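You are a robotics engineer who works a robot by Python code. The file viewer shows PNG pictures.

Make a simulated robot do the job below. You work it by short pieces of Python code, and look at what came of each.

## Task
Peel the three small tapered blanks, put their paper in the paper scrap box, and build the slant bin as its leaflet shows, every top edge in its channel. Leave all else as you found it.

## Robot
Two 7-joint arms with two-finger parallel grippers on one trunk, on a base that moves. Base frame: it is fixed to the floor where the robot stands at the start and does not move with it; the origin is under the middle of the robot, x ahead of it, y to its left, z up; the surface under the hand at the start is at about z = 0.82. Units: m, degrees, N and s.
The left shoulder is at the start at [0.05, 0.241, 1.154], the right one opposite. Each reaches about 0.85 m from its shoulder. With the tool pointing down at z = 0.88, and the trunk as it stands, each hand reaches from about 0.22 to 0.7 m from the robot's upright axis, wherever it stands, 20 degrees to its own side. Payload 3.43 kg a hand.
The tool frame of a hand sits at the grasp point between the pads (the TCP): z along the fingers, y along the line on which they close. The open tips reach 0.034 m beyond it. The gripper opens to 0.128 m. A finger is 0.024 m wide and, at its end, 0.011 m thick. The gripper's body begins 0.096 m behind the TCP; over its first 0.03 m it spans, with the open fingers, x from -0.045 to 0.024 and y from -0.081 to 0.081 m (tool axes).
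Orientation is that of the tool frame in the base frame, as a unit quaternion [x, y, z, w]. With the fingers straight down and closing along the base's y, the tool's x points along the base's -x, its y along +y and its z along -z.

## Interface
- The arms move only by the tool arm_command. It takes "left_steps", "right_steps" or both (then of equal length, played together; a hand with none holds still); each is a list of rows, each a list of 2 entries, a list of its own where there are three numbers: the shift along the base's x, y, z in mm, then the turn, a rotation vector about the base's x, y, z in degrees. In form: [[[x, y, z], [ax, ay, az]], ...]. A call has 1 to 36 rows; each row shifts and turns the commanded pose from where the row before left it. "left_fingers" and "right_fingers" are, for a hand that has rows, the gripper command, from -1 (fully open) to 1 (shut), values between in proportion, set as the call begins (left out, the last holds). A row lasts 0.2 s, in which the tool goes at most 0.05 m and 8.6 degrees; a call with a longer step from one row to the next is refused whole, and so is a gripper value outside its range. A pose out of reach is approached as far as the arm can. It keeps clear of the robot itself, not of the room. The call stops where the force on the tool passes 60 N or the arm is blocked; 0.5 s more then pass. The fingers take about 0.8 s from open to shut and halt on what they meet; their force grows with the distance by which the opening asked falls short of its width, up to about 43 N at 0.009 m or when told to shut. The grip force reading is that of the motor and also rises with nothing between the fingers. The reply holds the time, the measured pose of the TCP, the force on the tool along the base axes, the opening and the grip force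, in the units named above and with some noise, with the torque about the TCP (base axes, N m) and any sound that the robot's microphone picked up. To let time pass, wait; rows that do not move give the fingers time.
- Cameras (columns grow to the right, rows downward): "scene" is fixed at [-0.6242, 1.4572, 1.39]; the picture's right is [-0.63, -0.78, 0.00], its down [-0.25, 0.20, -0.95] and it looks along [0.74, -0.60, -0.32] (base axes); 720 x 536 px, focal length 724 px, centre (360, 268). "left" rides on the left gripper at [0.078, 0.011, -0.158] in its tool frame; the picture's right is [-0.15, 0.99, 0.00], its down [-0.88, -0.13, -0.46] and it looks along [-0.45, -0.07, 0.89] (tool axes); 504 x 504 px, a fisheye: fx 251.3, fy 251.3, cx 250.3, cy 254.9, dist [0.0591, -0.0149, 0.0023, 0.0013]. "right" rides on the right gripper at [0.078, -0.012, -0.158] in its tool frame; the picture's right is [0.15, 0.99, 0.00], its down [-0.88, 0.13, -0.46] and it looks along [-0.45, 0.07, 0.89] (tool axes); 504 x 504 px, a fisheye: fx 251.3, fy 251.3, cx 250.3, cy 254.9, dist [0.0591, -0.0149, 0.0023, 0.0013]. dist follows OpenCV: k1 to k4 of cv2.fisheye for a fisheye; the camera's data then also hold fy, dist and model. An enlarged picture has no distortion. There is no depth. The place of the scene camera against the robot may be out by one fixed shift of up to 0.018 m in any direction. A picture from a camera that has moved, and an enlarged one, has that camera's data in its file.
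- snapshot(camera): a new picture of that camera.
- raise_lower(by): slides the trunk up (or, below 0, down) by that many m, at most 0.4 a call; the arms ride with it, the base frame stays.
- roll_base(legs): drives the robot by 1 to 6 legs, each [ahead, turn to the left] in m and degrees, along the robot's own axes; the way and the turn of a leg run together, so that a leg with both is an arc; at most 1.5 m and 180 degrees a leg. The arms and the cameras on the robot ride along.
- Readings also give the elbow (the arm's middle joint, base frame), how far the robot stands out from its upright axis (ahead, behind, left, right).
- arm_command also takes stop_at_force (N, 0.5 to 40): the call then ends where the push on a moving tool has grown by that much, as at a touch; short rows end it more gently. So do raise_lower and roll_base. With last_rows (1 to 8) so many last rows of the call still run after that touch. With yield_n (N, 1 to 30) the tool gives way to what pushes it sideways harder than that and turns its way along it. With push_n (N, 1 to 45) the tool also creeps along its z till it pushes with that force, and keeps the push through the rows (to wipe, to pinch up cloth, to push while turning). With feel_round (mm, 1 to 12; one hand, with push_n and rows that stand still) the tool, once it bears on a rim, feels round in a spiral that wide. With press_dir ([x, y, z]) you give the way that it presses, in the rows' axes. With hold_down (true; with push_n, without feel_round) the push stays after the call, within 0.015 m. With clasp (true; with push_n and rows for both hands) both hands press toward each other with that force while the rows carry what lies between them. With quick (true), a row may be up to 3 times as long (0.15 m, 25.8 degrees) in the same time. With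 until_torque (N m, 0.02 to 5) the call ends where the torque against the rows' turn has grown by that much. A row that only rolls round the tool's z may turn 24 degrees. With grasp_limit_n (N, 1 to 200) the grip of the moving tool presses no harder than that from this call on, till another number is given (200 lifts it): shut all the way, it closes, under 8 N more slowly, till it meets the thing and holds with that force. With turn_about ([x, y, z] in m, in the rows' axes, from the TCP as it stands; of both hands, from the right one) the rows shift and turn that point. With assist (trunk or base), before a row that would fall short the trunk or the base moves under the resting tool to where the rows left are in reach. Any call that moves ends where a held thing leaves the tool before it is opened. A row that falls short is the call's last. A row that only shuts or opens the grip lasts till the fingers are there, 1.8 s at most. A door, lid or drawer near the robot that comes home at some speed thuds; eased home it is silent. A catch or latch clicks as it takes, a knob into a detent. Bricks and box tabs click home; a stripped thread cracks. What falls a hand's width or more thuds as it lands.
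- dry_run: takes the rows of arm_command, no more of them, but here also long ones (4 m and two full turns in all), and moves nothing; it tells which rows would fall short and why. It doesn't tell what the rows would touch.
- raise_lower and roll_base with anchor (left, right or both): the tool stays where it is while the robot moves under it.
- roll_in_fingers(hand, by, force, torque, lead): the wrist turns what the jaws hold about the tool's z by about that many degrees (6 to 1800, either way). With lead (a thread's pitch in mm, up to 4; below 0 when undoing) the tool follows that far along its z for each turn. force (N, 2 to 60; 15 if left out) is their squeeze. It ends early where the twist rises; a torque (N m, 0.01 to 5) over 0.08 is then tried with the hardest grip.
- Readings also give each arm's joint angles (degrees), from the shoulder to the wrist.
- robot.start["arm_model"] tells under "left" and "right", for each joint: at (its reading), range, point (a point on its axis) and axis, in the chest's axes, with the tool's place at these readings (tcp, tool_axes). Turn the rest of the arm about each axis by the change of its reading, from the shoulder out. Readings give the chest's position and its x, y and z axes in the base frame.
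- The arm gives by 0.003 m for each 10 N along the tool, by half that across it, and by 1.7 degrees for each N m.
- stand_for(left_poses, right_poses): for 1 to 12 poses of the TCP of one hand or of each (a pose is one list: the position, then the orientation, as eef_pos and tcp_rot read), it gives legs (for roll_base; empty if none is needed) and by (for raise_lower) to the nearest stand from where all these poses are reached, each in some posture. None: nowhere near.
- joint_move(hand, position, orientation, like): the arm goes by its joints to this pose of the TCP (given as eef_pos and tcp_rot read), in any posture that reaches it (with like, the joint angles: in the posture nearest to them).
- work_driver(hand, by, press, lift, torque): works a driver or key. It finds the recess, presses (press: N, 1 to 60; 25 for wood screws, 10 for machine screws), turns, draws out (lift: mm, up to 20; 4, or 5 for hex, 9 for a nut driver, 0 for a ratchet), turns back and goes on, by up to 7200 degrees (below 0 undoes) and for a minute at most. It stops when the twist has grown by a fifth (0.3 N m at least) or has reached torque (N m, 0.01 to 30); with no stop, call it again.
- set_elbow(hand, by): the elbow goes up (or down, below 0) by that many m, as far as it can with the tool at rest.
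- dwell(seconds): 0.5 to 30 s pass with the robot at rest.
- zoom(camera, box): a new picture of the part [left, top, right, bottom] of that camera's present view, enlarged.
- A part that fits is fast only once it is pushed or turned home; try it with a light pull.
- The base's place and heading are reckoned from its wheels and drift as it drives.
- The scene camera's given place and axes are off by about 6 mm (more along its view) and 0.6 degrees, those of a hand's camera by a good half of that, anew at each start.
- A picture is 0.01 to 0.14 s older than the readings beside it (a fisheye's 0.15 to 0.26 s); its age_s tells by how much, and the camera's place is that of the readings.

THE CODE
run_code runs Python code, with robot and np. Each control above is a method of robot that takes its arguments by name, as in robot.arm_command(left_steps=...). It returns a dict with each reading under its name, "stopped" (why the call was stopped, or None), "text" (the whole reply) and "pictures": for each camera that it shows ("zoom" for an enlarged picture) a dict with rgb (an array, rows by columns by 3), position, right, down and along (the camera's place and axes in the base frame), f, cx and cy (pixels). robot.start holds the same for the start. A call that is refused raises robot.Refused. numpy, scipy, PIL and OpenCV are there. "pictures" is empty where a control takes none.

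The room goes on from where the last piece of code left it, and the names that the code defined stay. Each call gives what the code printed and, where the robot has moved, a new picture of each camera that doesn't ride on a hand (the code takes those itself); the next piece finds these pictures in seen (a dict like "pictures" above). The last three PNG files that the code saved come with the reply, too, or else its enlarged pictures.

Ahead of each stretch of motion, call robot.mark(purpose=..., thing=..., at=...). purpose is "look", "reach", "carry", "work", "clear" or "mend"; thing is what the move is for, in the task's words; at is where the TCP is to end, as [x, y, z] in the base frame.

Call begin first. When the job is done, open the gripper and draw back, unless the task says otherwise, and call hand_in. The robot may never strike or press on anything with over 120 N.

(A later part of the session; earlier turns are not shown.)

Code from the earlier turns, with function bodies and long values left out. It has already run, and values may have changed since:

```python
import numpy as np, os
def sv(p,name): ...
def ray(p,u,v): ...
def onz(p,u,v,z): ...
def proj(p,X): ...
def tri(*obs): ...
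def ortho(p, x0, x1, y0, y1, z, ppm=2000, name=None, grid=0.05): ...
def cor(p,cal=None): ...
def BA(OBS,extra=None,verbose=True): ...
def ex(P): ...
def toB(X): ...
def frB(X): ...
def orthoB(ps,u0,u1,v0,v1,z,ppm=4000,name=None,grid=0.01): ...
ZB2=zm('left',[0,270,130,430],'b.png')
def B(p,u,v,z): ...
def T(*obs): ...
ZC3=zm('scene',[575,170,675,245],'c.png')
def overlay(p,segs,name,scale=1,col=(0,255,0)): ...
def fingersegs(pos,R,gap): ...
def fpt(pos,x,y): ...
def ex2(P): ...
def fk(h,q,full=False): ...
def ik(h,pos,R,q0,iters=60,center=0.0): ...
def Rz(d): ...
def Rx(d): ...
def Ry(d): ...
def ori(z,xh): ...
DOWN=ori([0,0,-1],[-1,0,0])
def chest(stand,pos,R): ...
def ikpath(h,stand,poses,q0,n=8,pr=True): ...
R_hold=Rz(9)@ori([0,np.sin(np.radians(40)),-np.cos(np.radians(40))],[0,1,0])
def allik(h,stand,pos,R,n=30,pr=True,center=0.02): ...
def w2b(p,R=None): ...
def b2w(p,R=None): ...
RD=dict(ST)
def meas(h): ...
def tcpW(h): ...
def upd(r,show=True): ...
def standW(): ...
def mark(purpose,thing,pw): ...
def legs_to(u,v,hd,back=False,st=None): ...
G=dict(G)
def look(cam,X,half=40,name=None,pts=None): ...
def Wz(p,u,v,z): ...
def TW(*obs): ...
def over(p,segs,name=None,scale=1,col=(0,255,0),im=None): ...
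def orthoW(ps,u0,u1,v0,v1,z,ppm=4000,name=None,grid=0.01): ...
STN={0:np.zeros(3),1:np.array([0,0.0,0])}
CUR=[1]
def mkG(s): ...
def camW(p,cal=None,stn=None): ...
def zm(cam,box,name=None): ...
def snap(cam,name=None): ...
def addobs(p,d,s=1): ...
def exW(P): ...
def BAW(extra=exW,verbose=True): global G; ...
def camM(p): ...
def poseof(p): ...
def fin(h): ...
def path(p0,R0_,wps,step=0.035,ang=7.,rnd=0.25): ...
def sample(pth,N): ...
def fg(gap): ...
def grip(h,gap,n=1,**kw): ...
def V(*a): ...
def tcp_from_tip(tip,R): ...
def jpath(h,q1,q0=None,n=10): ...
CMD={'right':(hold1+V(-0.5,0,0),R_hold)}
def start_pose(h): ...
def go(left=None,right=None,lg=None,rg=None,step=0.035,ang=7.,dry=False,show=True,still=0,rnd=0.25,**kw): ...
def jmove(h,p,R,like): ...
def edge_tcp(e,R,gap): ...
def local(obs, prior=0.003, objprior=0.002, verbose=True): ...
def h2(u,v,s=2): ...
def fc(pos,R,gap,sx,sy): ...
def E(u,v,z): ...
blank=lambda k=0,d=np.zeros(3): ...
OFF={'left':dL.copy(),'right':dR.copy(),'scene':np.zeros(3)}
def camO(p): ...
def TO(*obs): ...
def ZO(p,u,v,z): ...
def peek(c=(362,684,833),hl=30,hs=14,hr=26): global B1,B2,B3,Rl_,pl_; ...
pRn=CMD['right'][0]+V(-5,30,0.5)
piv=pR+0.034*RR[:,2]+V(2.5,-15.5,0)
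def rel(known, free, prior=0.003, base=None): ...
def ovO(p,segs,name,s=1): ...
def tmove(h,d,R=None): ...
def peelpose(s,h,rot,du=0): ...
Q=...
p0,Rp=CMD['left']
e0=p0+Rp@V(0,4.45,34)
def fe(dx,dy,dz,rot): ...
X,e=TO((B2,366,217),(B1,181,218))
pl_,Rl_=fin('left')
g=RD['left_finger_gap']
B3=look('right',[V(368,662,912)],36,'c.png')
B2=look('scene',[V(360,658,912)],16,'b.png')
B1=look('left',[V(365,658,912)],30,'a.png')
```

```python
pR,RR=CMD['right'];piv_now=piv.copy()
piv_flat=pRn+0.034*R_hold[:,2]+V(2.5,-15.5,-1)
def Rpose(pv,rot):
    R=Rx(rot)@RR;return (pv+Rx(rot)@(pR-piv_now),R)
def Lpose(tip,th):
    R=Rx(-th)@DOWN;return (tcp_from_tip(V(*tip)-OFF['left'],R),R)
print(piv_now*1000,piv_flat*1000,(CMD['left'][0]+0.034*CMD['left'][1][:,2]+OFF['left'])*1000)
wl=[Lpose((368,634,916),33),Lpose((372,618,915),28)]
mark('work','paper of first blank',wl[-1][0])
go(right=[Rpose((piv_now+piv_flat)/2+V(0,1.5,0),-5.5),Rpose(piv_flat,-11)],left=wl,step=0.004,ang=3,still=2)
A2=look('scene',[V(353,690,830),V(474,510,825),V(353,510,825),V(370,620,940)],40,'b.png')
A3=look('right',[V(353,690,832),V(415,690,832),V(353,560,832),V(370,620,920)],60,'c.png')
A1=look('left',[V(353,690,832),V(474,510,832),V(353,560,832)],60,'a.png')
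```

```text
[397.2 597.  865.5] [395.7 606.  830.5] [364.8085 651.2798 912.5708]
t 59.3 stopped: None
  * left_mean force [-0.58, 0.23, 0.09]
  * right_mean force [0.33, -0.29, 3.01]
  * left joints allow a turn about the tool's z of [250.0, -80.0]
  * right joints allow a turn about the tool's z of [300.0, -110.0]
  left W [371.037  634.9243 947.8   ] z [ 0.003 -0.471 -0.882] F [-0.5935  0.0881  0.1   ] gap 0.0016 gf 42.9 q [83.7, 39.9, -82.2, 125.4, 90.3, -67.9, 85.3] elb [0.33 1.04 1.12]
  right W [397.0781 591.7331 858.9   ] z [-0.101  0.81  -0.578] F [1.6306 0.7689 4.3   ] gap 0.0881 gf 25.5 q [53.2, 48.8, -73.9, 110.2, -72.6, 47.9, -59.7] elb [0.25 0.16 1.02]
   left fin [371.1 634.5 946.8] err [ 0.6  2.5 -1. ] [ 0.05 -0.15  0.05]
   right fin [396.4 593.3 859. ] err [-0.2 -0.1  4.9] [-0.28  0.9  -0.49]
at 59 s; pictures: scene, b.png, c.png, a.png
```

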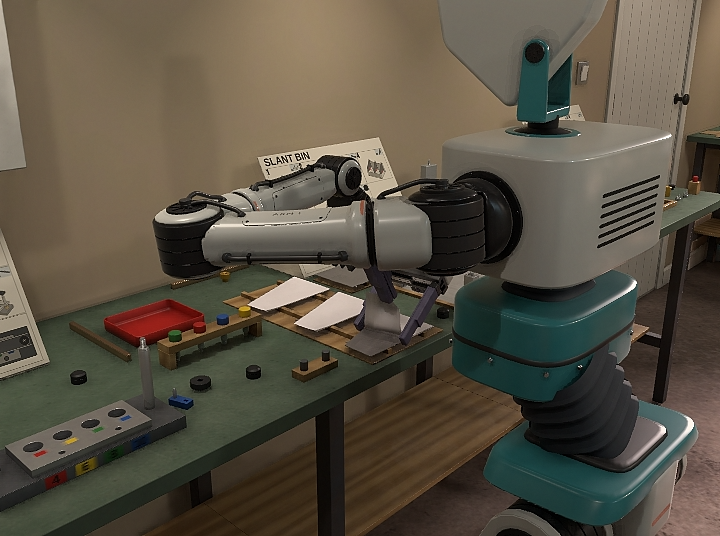

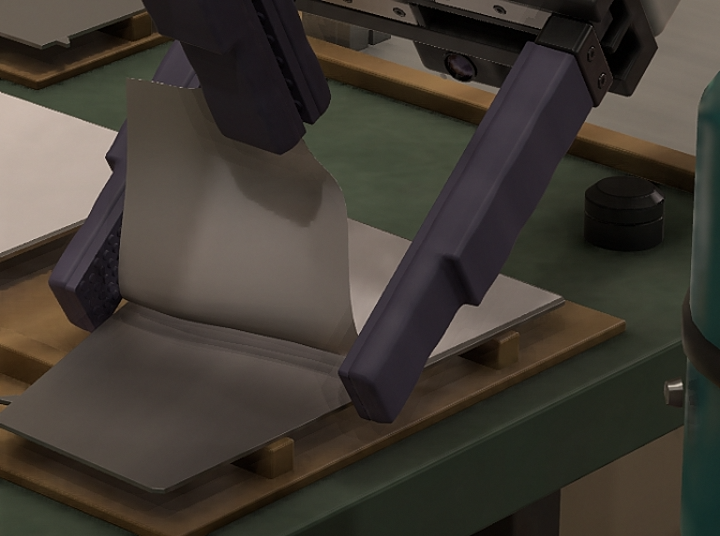

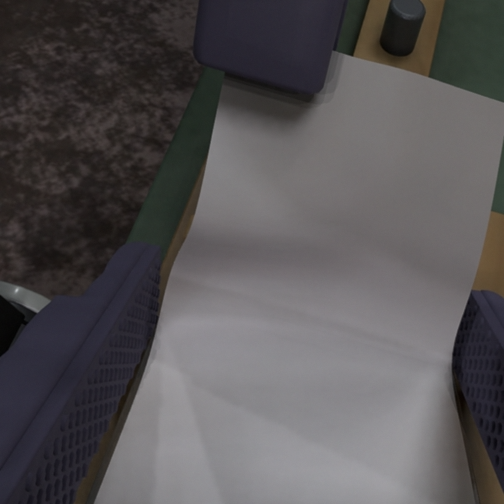

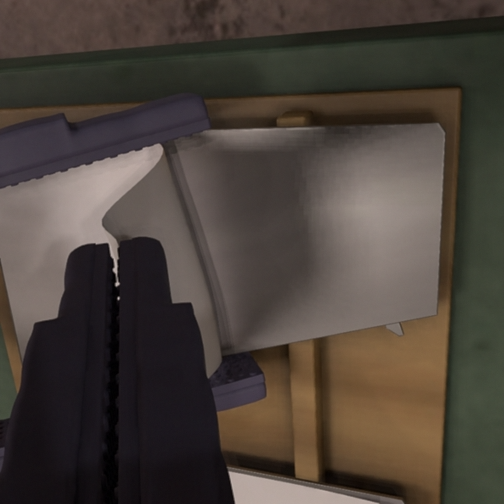

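```python
wl=[Lpose((380,592,960),26),Lpose((388,585,1005),24),Lpose((392,600,1035),22)]
mark('work','paper of first blank',wl[-1][0])
go(left=wl,step=0.008,ang=3,still=1,stop_at_force=10)
A2=look('scene',[V(353,690,830),V(474,510,825),V(353,510,825),V(390,600,1040)],40,'b.png')
A1=look('left',[V(353,690,832),V(474,510,832),V(353,510,832)],70,'a.png')
```

```text
t 65.2 stopped: None
  * left joints allow a turn about the tool's z of [260.0, -90.0]
  left W [ 391.244  613.728 1070.   ] z [ 0.006 -0.371 -0.929] F [ 0.1538 -0.3261  1.2   ] gap 0.0016 gf 43.5 q [99.4, 28.2, -73.8, 111.3, 106.6, -84.1, 87.0] elb [0.36 0.99 1.21]
  right W [397.3493 592.1983 858.7   ] z [-0.102  0.812 -0.575] F [1.2604 0.3184 4.1   ] gap 0.0875 gf 25.3 q [53.2, 48.8, -74.1, 110.1, -72.6, 47.6, -59.8] elb [0.25 0.16 1.02]
   left fin [ 390.2  613.1 1069.3] err [-0.3  2.3  0. ] [ 0.21 -0.21 -0.17]
at 65 s; pictures: scene, b.png, a.png
```

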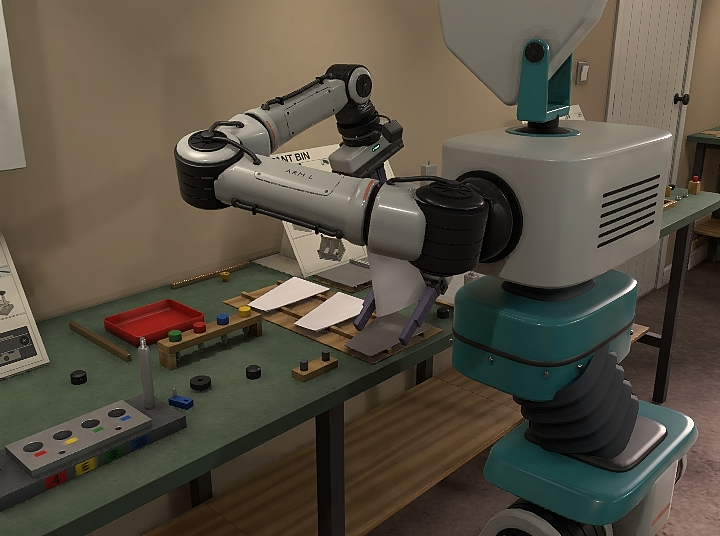

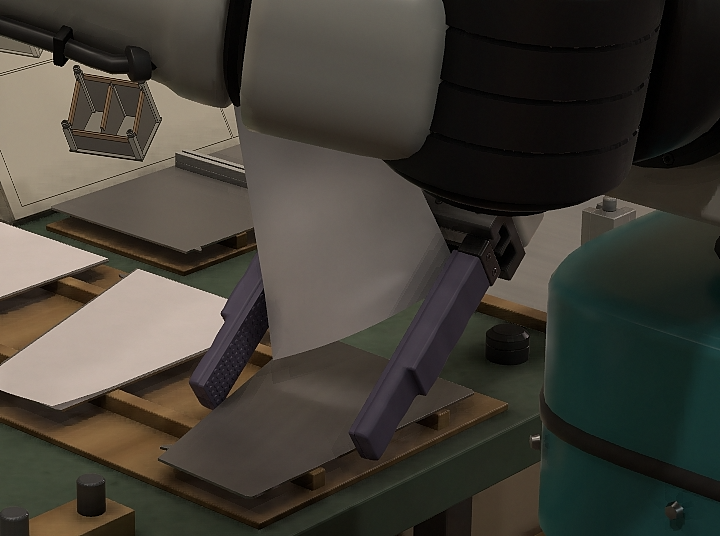

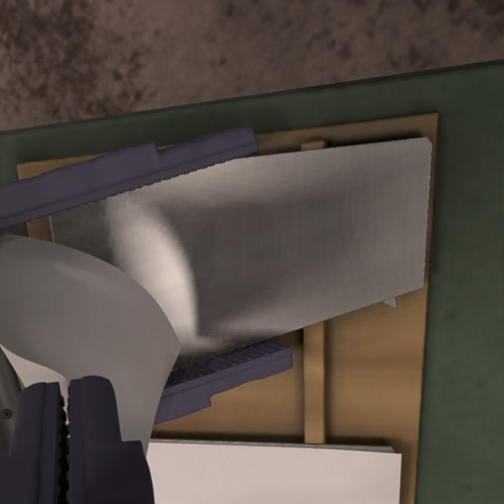

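```python
pR1,RR1=CMD['right']
trR=V(410,480,1035)
mark('clear','first tapered blank',trR)
grip('right',0.112)
go(right=[(pR1+V(0,-4,30),RR1,0.02),(trR,R_hold)],left=[Lpose((392,640,1060),20),Lpose((385,740,1110),15)],step=0.035,rg=0.120)
A2=look('scene',[V(353,690,830),V(474,510,825),V(353,510,825),V(390,740,1100)],40,'b.png')
st=standW();L=[[0.,-90-st[2]],[0.80,0.]];print(st,L)
mark('carry','paper to the scrap box',V(150,-540,1140))
r=upd(robot.roll_base(legs=L));CMD.clear()
CUR[0]=2;STN[2]=STN[1].copy();print(standW(),r['stands out'])
Lv=snap('left','a.png');Rv=snap('right','c.png')
```

```text
t 66.8 stopped: None
  * left_mean force [0.17, -0.06, -0.02]
  * right_mean force [-0.05, 0.16, -0.03]
  * right joints allow a turn about the tool's z of [300.0, -110.0]
  left W [ 391.4419  613.6986 1069.9   ] z [ 0.004 -0.371 -0.929] F [ 0.8902 -0.1321 -0.4   ] gap 0.0016 gf 42.8 q [99.4, 28.2, -73.8, 111.3, 106.6, -84.1, 87.0] elb [0.36 0.99 1.2 ]
  right W [397.3493 592.1983 858.7   ] z [-0.102  0.811 -0.577] F [-1.1507 -0.9413  0.1   ] gap 0.112 gf 0.0 q [53.2, 48.7, -74.1, 110.0, -72.5, 47.7, -59.7] elb [0.25 0.16 1.02]
t 68.9 stopped: None
  * left joints allow a turn about the tool's z of [250.0, -100.0]
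  * right joints allow a turn about the tool's z of [230.0, -130.0]
  left W [ 382.5977  750.277  1143.8   ] z [ 0.002 -0.261 -0.965] F [-0.3006 -0.6631 -0.2   ] gap 0.0016 gf 43.1 q [106.2, 44.0, -65.5, 110.4, 119.5, -103.3, 77.3] elb [0.3  1.06 1.23]
  right W [ 410.9851  481.0924 1037.6   ] z [-0.101  0.635 -0.766] F [-0.4652  0.2712 -0.1   ] gap 0.1199 gf 0.3 q [78.1, 59.2, -62.3, 112.7, -60.2, 80.2, -44.4] elb [0.24 0.12 1.12]
   left fin [ 382.5  748.5 1144.3] err [-1.   1.7 -1.3] [ 0.02  0.02 -0.07]
   right fin [ 411.6  482.1 1035.7] err [1.6 2.1 0.7] [-0.09  0.46 -0.52]
(np.float64(0.025112575782679312), np.float64(0.6214652984384075), np.float64(-0.842381999088178), 1.1515) [[0.0, np.float64(-89.15761800091182)], [0.8, 0.0]]
t 77.7 stopped: None
  left W [ 180.2797 -531.1048 1143.    ] z [-0.254 -0.011 -0.967] F [ 0.3076 -0.6522 -1.1   ] gap 0.0016 gf 42.5 q [106.2, 43.8, -65.6, 110.3, 119.4, -103.4, 77.5] elb [ 0.49 -0.44  1.23]
  right W [ -89.2842 -566.8158 1037.5   ] z [ 0.631  0.123 -0.766] F [ 0.3848  0.5495 -0.1   ] gap 0.1199 gf 0.1 q [78.1, 59.1, -62.3, 112.6, -60.3, 80.2, -44.5] elb [-0.46 -0.41  1.12]
(np.float64(0.034475265403353064), np.float64(-0.17504021318286622), np.float64(-88.24238199908817), 1.15) [0.477, 0.28, 0.511, 0.568]
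at 78 s; pictures: scene, b.png, a.png, c.png
```

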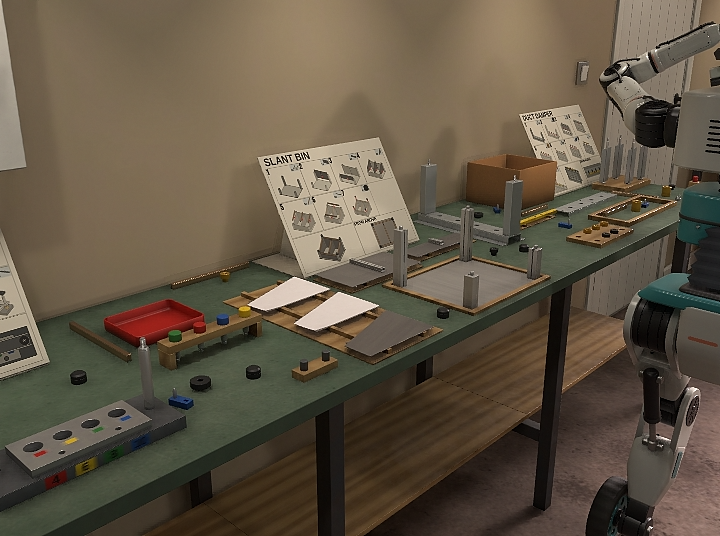

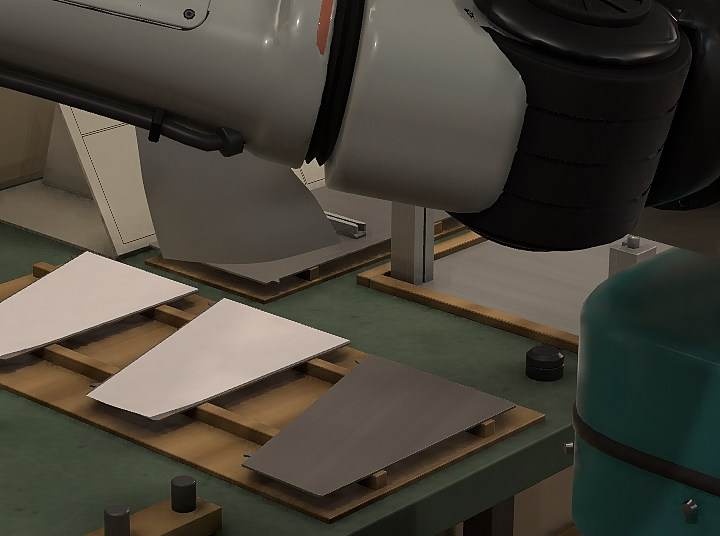

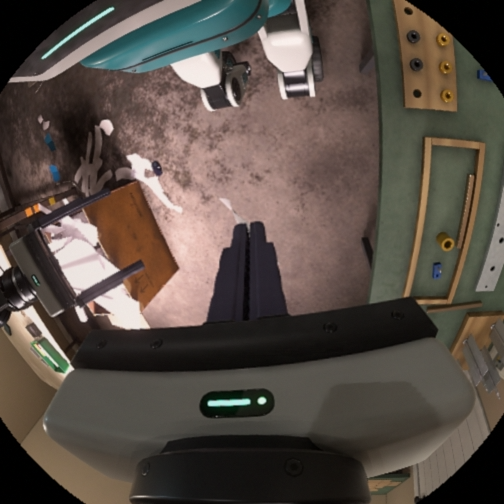

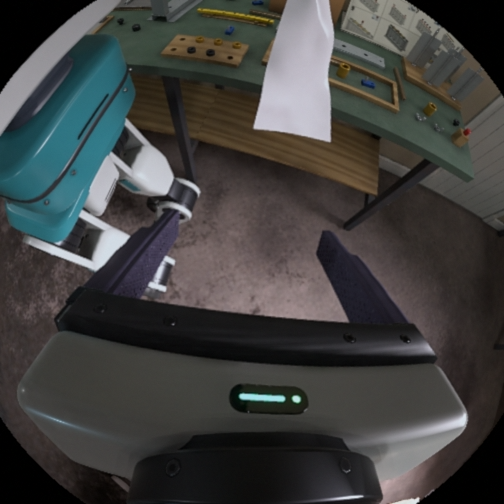

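```python
X1=zm('left',[20,100,240,320],'a.png')
X2=zm('left',[0,180,190,400],'b.png')
X3=zm('scene',[455,140,565,222],'c.png')
print(Wz(Lv,178,268,0),Wz(Lv,137,181,0),Wz(Lv,178,268,0.3))
```

```text
[-0.7495 -1.2902  0.    ] [-0.9018 -0.6439  0.    ] [-0.5231 -1.0949  0.3   ]
at 78 s; pictures: a.png, b.png, c.png
```

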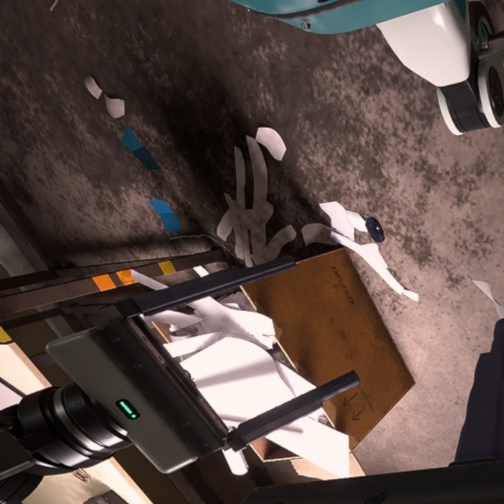

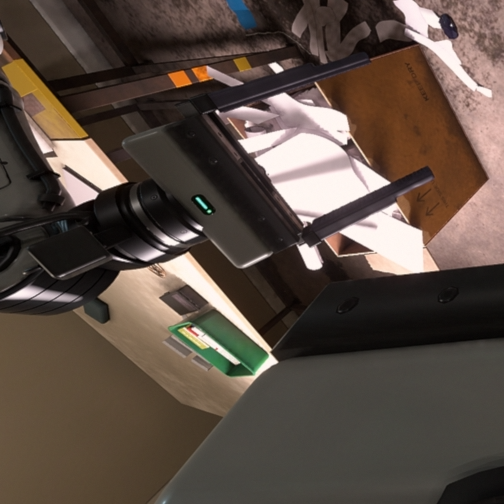

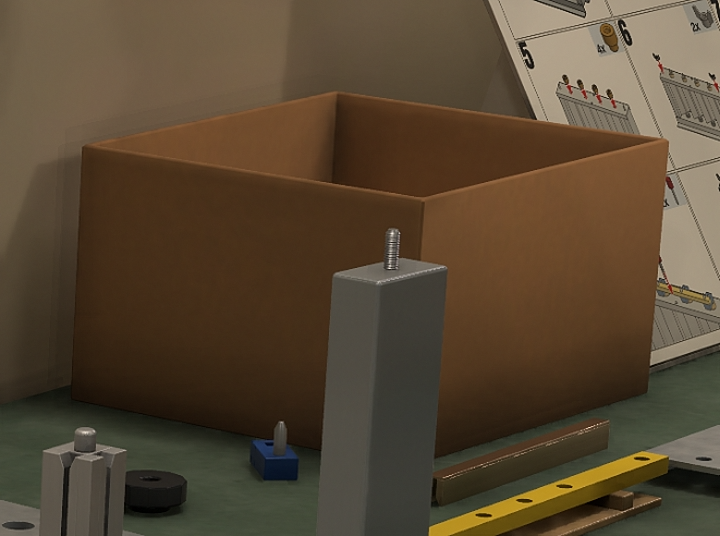

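```python
X3['st']=0
bx=[Wz(X3,u,v,0.949) for u,v in [(83,146),(422,199),(668,140),(337,92)]];print(np.array(bx)*1000)
print(Wz(X3,72,398,0.819),Wz(X3,647,394,0.819))
fr_=[Wz(ZC3,93,352,0.819),Wz(ZC3,385,406,0.819)];print(fr_)
ZD=zm('scene',[555,170,695,275]);
orthoW([Lv],0.25,0.85,-1.0,-0.15,0.83,ppm=1100,name='a.png',grid=0.05)
orthoW([ZD],0.25,0.85,-1.0,-0.15,0.83,ppm=1100,name='b.png',grid=0.05)
X4=zm('right',[230,0,380,150],'c.png')
print(fin('left'))
```

```text
[[ 934.2534 -408.4565  949.    ]
 [ 739.4286 -405.4547  949.    ]
 [ 732.0394 -622.6135  949.    ]
 [ 928.3794 -628.9738  949.    ]]
[ 0.9393 -0.4167  0.819 ] [ 0.7324 -0.6246  0.819 ]
[array([ 0.5354, -0.4728,  0.819 ]), array([ 0.4097, -0.4747,  0.819 ])]
(array([ 0.1785, -0.5306,  1.1433]), array([[-0.0348,  0.9666, -0.2539],
       [ 0.9994,  0.0333, -0.0102],
       [-0.0014, -0.2542, -0.9672]]))
at 78 s; pictures: a.png, b.png, c.png
```

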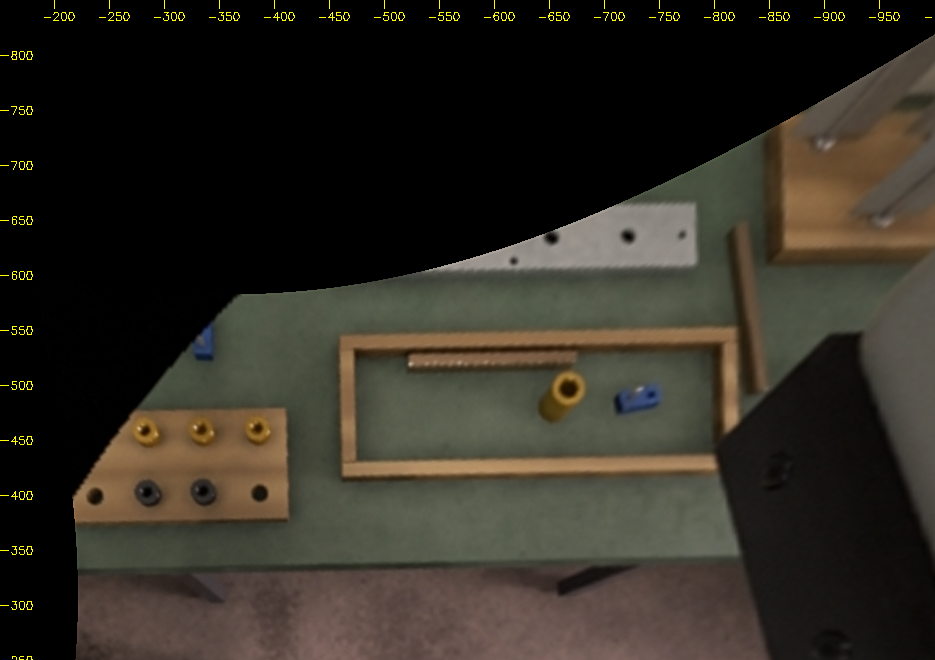

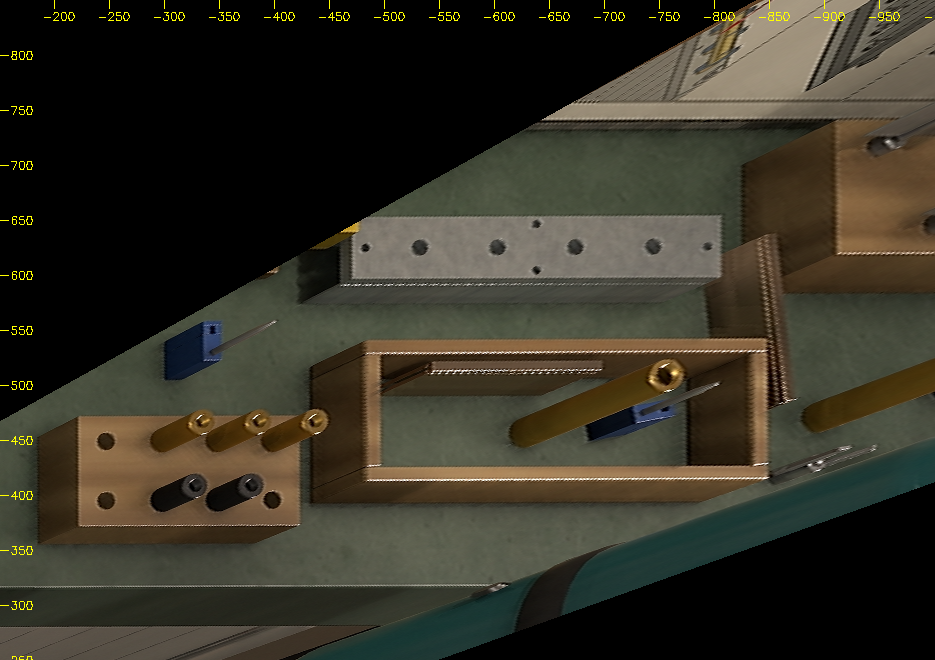

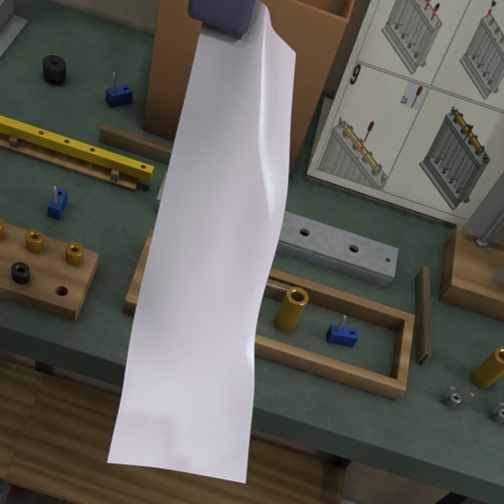

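```python
def fixG(bel,true,dth=None):
    global G
    bel=np.atleast_2d(bel)[:,:2];true=np.atleast_2d(true)[:,:2]
    if dth is None:
        a=bel-bel.mean(0);b=true-true.mean(0);dth=np.arctan2((a[:,0]*b[:,1]-a[:,1]*b[:,0]).sum(),(a*b).sum())
    M=Rz(np.degrees(dth))[:2,:2];t=true.mean(0)-M@bel.mean(0);s=STN[CUR[0]]
    STN[CUR[0]]=np.r_[M@s[:2]+t,s[2]+dth];G=mkG(STN[CUR[0]])
    for h in list(CMD): CMD[h]=(Rz(np.degrees(dth))@CMD[h][0]+np.r_[t,0],Rz(np.degrees(dth))@CMD[h][1])
    print('fix',np.degrees(dth).round(2),(true.mean(0)-bel.mean(0))*1000,'res',np.linalg.norm(bel@M.T+t-true,axis=1)*1000)
fixG(V(416,-462,0),V(409,-472,0),-0.016)
OFF={'left':np.zeros(3),'right':np.zeros(3),'scene':np.zeros(3)}
def Rbox(t): return ori([np.sin(np.radians(t)),0,-np.cos(np.radians(t))],[0,1,0])
def tp(tip,R,s=None): return (tcp_from_tip(V(*tip),R),R) if s is None else (tcp_from_tip(V(*tip),R),R,s)
wb=[tp((520,-500,1150),Rbox(15)),tp((855,-475,1145),Rbox(40))]
wb2=[tp((875,-475,1020),Rbox(38)),tp((805,-475,925),Rbox(30))]
ikpath('left',standW(),wb+wb2,RD['left_joint angles'])
go(left=wb+wb2,dry=True,step=0.045)
```

```text
fix -0.92 [ -7. -10.] res [0.]
left [ 169.   68. -140.  101.  105. -114.   20.] err 0.047 elbow [ 0.56 -0.26  1.27] wrist [ 0.45 -0.52  1.39]
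left [ 154.   86. -118.   71.   42. -106.  -36.] err 0.079 elbow [ 0.58 -0.25  1.18] wrist [ 0.68 -0.47  1.35]
left [ 149.   96. -125.   75.   43.  -94.  -30.] err 0.000 elbow [ 0.58 -0.22  1.13] wrist [ 0.71 -0.47  1.23]
left [ 139.  103. -126.   88.   50.  -93.  -18.] err 0.000 elbow [ 0.58 -0.19  1.1 ] wrist [ 0.67 -0.47  1.16]
22 left hand would fall short: row 8, 9, 10, 11, 12, 13, 14, 15, 16 (row 8: joint 1, 6 at its end (1 is at the shoulder); short by 0.042 m and 3.0 degrees; another posture of the arm reaches the last pose; with assist the robot looks for a place from which the rows are in reach)
at 78 s; pictures: scene
```

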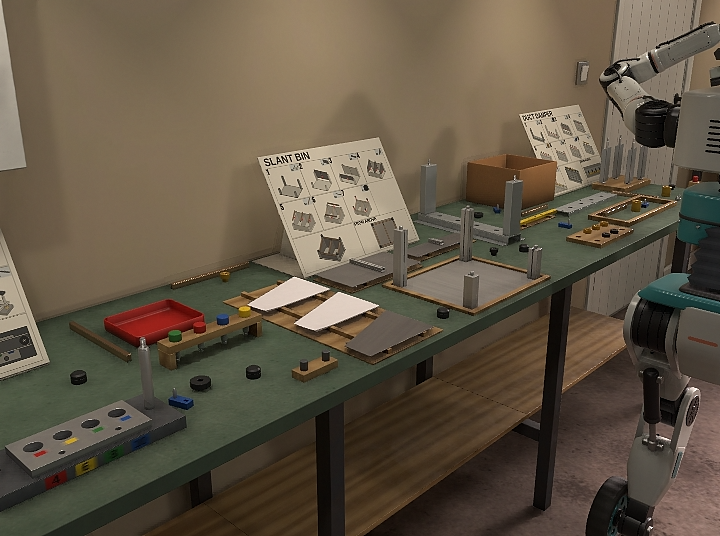

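```python
def Rbox(t,az=0): return Rz(az)@ori([np.sin(np.radians(t)),0,-np.cos(np.radians(t))],[0,1,0])
for t,az in ((55,-20),(60,-10)):
    wb=[tp((500,-560,1135),Rbox(30,az-25)),tp((815,-470,1140),Rbox(t,az))]
    wb2=[tp((845,-470,1020),Rbox(t-10,az)),tp((810,-470,925),Rbox(32,az))]
    ikpath('left',standW(),wb+wb2,RD['left_joint angles'])
    go(left=wb+wb2,dry=True,step=0.045)
```

```text
left [ 159.   77. -120.  118.   89. -112.  -15.] err 0.000 elbow [ 0.57 -0.26  1.23] wrist [ 0.4  -0.46  1.37]
left [ 79. 113. -56. 106.  53. -84. -32.] err 0.028 elbow [ 0.56 -0.12  1.18] wrist [ 0.61 -0.39  1.29]
left [ 78. 113. -72.  97.  58. -70. -31.] err 0.000 elbow [ 0.57 -0.12  1.18] wrist [ 0.67 -0.4   1.21]
left [ 76. 109. -81.  94.  67. -68. -30.] err 0.000 elbow [ 0.57 -0.14  1.17] wrist [ 0.68 -0.42  1.15]
22 left hand would fall short: row 11, 12, 13, 14, 15, 16, 17 (row 11: joint 1, 6 at its end (1 is at the shoulder); short by 0.012 m and 1.0 degrees; another posture of the arm reaches the last pose; with assist the robot looks for a place from which the rows are in reach)
left [ 161.   72. -125.  116.   90. -112.   -4.] err 0.000 elbow [ 0.56 -0.27  1.25] wrist [ 0.39 -0.48  1.37]
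left [ 66. 111. -51. 108.  45. -89. -16.] err 0.050 elbow [ 0.57 -0.14  1.2 ] wrist [ 0.58 -0.43  1.28]
left [ 65. 110. -66.  99.  50. -74. -12.] err 0.000 elbow [ 0.57 -0.14  1.2 ] wrist [ 0.64 -0.43  1.19]
left [ 65. 106. -72.  92.  66. -72. -18.] err 0.000 elbow [ 0.58 -0.16  1.19] wrist [ 0.67 -0.45  1.15]
22 left hand would fall short: row 11, 12, 13, 14, 15, 16 (row 11: joint 1, 6 at its end (1 is at the shoulder); short by 0.044 m and 5.0 degrees; another posture of the arm reaches the last pose; with assist the robot looks for a place from which the rows are in reach)
at 78 s; pictures: scene
```

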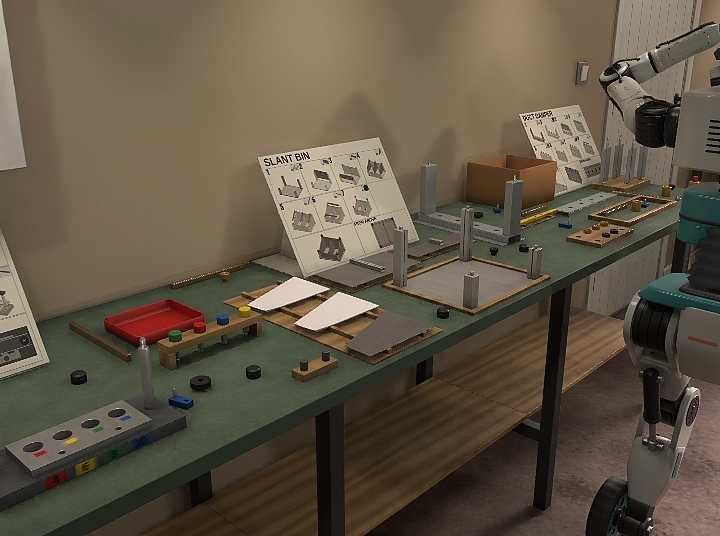

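```python
for t,az,mid in ((60,-30,((560,-630,1110),50,-50)),(65,-25,((560,-620,1100),55,-50)),(68,-30,((600,-600,1110),62,-45))):
    wb=[tp(mid[0],Rbox(mid[1],mid[2])),tp((810,-475,1130),Rbox(t,az))]
    wb2=[tp((840,-470,1020),Rbox(t-12,az)),tp((812,-475,925),Rbox(35,az+5))]
    ikpath('left',standW(),wb+wb2,RD['left_joint angles'])
    go(left=wb+wb2,dry=True,step=0.045)
```

```text
left [ 153.   88. -125.  125.   59.  -95.  -24.] err 0.000 elbow [ 0.58 -0.24  1.17] wrist [ 0.43 -0.47  1.28]
left [ 153.  117. -103.  111.   35.  -92.  -60.] err 0.000 elbow [ 0.56 -0.17  1.04] wrist [ 0.61 -0.36  1.27]
left [ 152.  121. -110.  100.   38.  -87.  -63.] err 0.000 elbow [ 0.55 -0.16  1.02] wrist [ 0.67 -0.37  1.2 ]
left [ 152.  120. -122.   96.   41.  -89.  -53.] err 0.000 elbow [ 0.55 -0.16  1.02] wrist [ 0.67 -0.41  1.15]
24 every row is in reach
left [ 152.   94. -126.  132.   51.  -95.  -23.] err 0.000 elbow [ 0.58 -0.23  1.14] wrist [ 0.42 -0.45  1.25]
left [ 153.  119. -108.  116.   27.  -90.  -53.] err 0.000 elbow [ 0.55 -0.17  1.03] wrist [ 0.59 -0.37  1.24]
left [ 152.  123. -113.  105.   30.  -85.  -56.] err 0.000 elbow [ 0.54 -0.16  1.01] wrist [ 0.64 -0.38  1.18]
left [ 152.  118. -124.   96.   39.  -90.  -46.] err 0.000 elbow [ 0.55 -0.17  1.03] wrist [ 0.67 -0.42  1.15]
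25 every row is in reach
left [ 153.  102. -126.  134.   39.  -96.  -27.] err 0.000 elbow [ 0.58 -0.21  1.1 ] wrist [ 0.43 -0.43  1.24]
left [ 152.  124. -105.  117.   29.  -84.  -59.] err 0.000 elbow [ 0.54 -0.15  1.01] wrist [ 0.59 -0.35  1.23]
left [ 152.  128. -111.  107.   32.  -79.  -63.] err 0.000 elbow [ 0.53 -0.15  0.99] wrist [ 0.65 -0.36  1.17]
left [ 152.  120. -122.   96.   41.  -89.  -53.] err 0.000 elbow [ 0.55 -0.17  1.02] wrist [ 0.67 -0.41  1.15]
25 every row is in reach
at 78 s; pictures: scene
```

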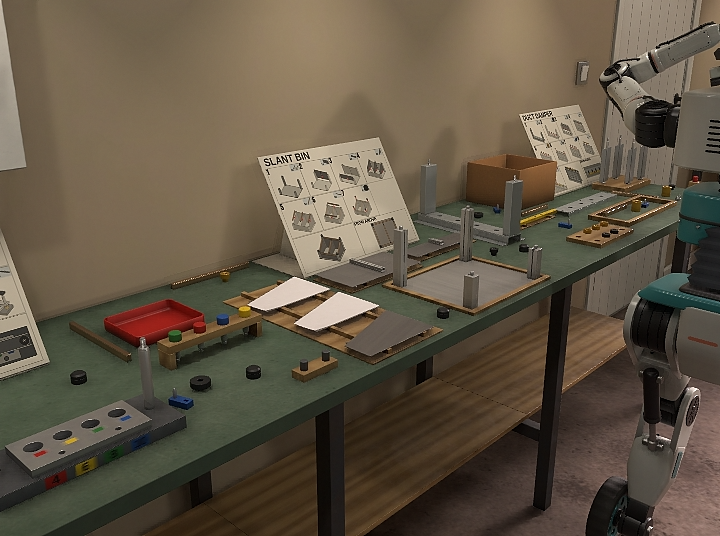

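```python
X,e=TW((X3,392,230),(ZB2,252,88));print('post',X,e)
for z in (0.99,1.0,1.01): print(Wz(X3,392,230,z),Wz(X3,390,270,z-0.02))
st=standW();st2=(st[0],st[1],st[2],st[3]+0.07)
for t,az,mid in ((50,-30,((560,-600,1140),38,-45)),(55,-35,((560,-620,1130),45,-50))):
    wb=[tp(mid[0],Rbox(mid[1],mid[2])),tp((815,-480,1138),Rbox(t,az))]
    wb2=[tp((845,-475,1020),Rbox(t-8,az)),tp((812,-475,925),Rbox(35,az+5))]
    ikpath('left',st2,wb+wb2,RD['left_joint angles'])
```

```text
post [ 0.5591 -0.0901  1.0075] [4.3851 4.3851]
[ 0.6024 -0.1543  0.99  ] [ 0.6107 -0.1686  0.97  ]
[ 0.5761 -0.1109  1.    ] [ 0.5855 -0.1269  0.98  ]
[ 0.5498 -0.0674  1.01  ] [ 0.5602 -0.0852  0.99  ]
left [ 153.   88. -126.  121.   68. -101.  -21.] err 0.000 elbow [ 0.58 -0.24  1.24] wrist [ 0.44 -0.48  1.35]
left [ 140.  115. -101.  105.   43.  -89.  -55.] err 0.000 elbow [ 0.56 -0.15  1.13] wrist [ 0.64 -0.38  1.31]
left [ 139.  119. -113.   94.   46.  -77.  -57.] err 0.000 elbow [ 0.55 -0.14  1.11] wrist [ 0.69 -0.38  1.22]
left [ 135.  118. -125.   94.   45.  -72.  -42.] err 0.000 elbow [ 0.55 -0.13  1.12] wrist [ 0.67 -0.41  1.15]
left [ 148.   92. -125.  126.   59.  -94.  -24.] err 0.000 elbow [ 0.58 -0.23  1.22] wrist [ 0.44 -0.47  1.32]
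left [ 153.  123. -106.  109.   39.  -87.  -66.] err 0.000 elbow [ 0.54 -0.16  1.08] wrist [ 0.63 -0.35  1.29]
left [ 152.  128. -115.   98.   39.  -77.  -70.] err 0.000 elbow [ 0.53 -0.15  1.06] wrist [ 0.68 -0.36  1.2 ]
left [ 152.  127. -127.   94.   39.  -79.  -59.] err 0.000 elbow [ 0.53 -0.15  1.06] wrist [ 0.68 -0.4   1.15]
at 78 s; pictures: none, as the robot has not moved
```

```python
t,az=50,-30
wb=[tp((560,-600,1140),Rbox(38,-45)),tp((815,-480,1138),Rbox(t,az))]
wb2=[tp((845,-475,1020),Rbox(t-8,az)),tp((812,-475,925),Rbox(35,az+5))]
mark('carry','paper to the scrap box',wb2[-1][0])
upd(robot.raise_lower(by=0.065));CMD.clear()
go(left=wb+wb2,dry=True,step=0.045)
go(left=wb,step=0.045,still=1)
Lv=snap('left');over(Lv,[bx+[bx[0]]],'a.png',2)
X3=zm('scene',[440,70,640,220],'b.png')
```

```text
t 79.3 stopped: None
  left W [ 170.2146 -537.098  1208.8   ] z [-0.254 -0.007 -0.967] F [0.3274 0.7568 0.6   ] gap 0.0016 gf 42.7 q [106.7, 43.8, -65.9, 110.1, 119.7, -103.3, 77.4] elb [ 0.48 -0.45  1.29]
  right W [ -97.5181 -568.8819 1101.1   ] z [ 0.633  0.113 -0.766] F [-0.1312 -0.1811  0.1   ] gap 0.1199 gf 0.1 q [78.6, 59.1, -62.7, 112.5, -60.0, 80.1, -44.5] elb [-0.46 -0.41  1.19]
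22 every row is in reach
t 83.2 stopped: None
  * left joints allow a turn about the tool's z of [130.0, -240.0]
  left W [ 792.7229 -469.9375 1162.2   ] z [ 0.661 -0.381 -0.647] F [-0.1648  0.2299  0.5   ] gap 0.0016 gf 43.1 q [122.9, 114.4, -90.1, 105.1, 48.9, -85.3, -50.7] elb [ 0.56 -0.13  1.15]
  right W [ -98.0104 -569.4088 1101.    ] z [ 0.633  0.113 -0.766] F [-0.1323  0.4272  0.2   ] gap 0.1199 gf 0.1 q [78.5, 59.2, -62.8, 112.6, -60.1, 80.0, -44.6] elb [-0.46 -0.41  1.19]
   left fin [ 793.2 -467.6 1160.4] err [ 0.8 -0.6  0.5] [ 0.24  0.05 -0.03]
at 84 s; pictures: scene, a.png, b.png
```

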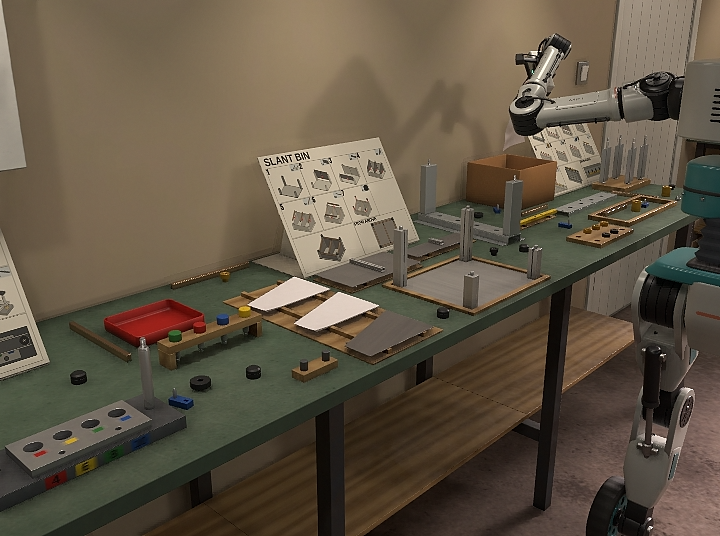

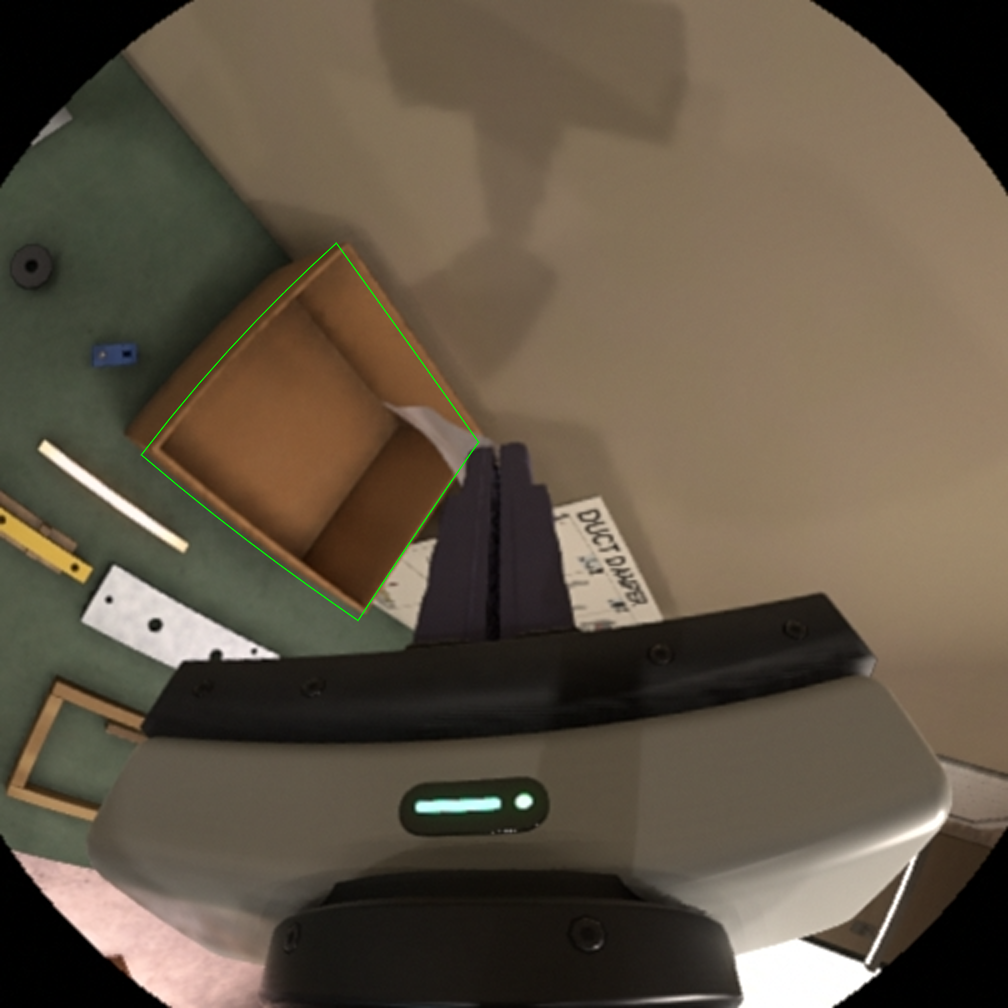

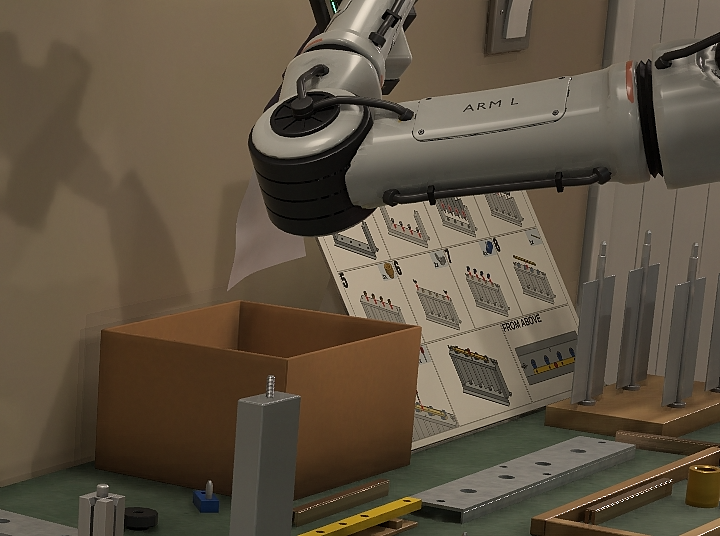

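```python
X,e=TW((X3,229,289),(Lv,192.3,201.3));print(X*1000,e)
for z in (0.98,0.99,1.0,1.01,1.02): print(Wz(X3,305,257,z)*1000)
print(np.array([Wz(Lv,u/2,v/2,0.949) for u,v in [(347,243),(152,451),(362,616),(487,438)]])*1000)
X4=zm('right',[200,0,380,140],'c.png')
```

```text
[ 865.7888 -506.1955  982.2527] [1.1124 1.1124]
[ 921.2562 -730.5807  980.    ]
[ 887.5649 -673.6441  990.    ]
[ 853.8735 -616.7074 1000.    ]
[ 820.1822 -559.7707 1010.    ]
[ 786.4908 -502.834  1020.    ]
[[ 941.6622 -414.8936  949.    ]
 [ 745.1476 -410.2073  949.    ]
 [ 736.7762 -625.1369  949.    ]
 [ 938.9928 -636.9733  949.    ]]
at 84 s; pictures: c.png
```

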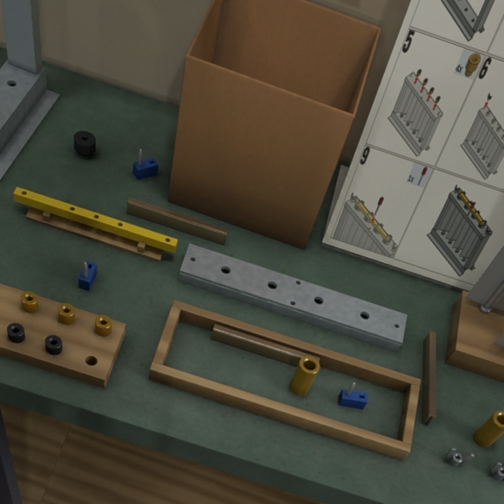

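```python
wb2=[tp((825,-448,1075),Rbox(46,-30)),tp((840,-450,990),Rbox(40,-28)),tp((815,-460,915),Rbox(33,-25))]
go(left=wb2,step=0.03)
Lv=snap('left');over(Lv,[bx+[bx[0]]],'b.png',2)
mark('clear','paper in the scrap box',V(780,-445,1060))
go(left=[tp((815,-460,925),Rbox(33,-25),0.005),tp((800,-455,1030),Rbox(42,-30))],lg=0.03,step=0.03,still=1)
Lv=snap('left');over(Lv,[bx+[bx[0]]],'a.png',2);
```

```text
t 86.4 stopped: None
  * left joints allow a turn about the tool's z of [140.0, -240.0]
  left W [ 797.7709 -452.2226  944.9   ] z [ 0.498 -0.233 -0.835] F [ 0.4294 -1.0843 -0.3   ] gap 0.0016 gf 42.7 q [124.2, 118.1, -119.9, 94.3, 50.2, -68.8, -41.3] elb [ 0.56 -0.12  1.13]
  right W [ -98.0765 -569.1952 1100.9   ] z [ 0.633  0.113 -0.766] F [ 0.3459 -0.3611 -0.7   ] gap 0.1199 gf 0.0 q [78.2, 59.3, -62.9, 112.7, -60.3, 79.7, -44.8] elb [-0.46 -0.4   1.19]
   left fin [ 798.8 -450.9  943.9] err [0.6 1.2 0.4] [-0.09 -0.46  0.06]
t 88.5 stopped: None
  * left joints allow a turn about the tool's z of [130.0, -240.0]
  left W [ 780.2652 -444.6753 1056.5   ] z [ 0.579 -0.34  -0.741] F [-0.0499  0.3123 -0.8   ] gap 0.0304 gf 0.0 q [123.2, 123.2, -101.8, 107.7, 49.6, -78.8, -49.0] elb [ 0.54 -0.1   1.13]
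  right W [ -98.0765 -569.1952 1100.9   ] z [ 0.633  0.113 -0.766] F [ 0.6582 -0.3112  0.1   ] gap 0.1199 gf 0.1 q [78.3, 59.2, -62.9, 112.6, -60.2, 79.9, -44.7] elb [-0.46 -0.41  1.19]
   left fin [ 781.7 -443.9 1055.2] err [ 1.4 -0.3 -0.1] [-0.21 -0.12 -0.17]
at 89 s; pictures: scene, b.png, a.png
```

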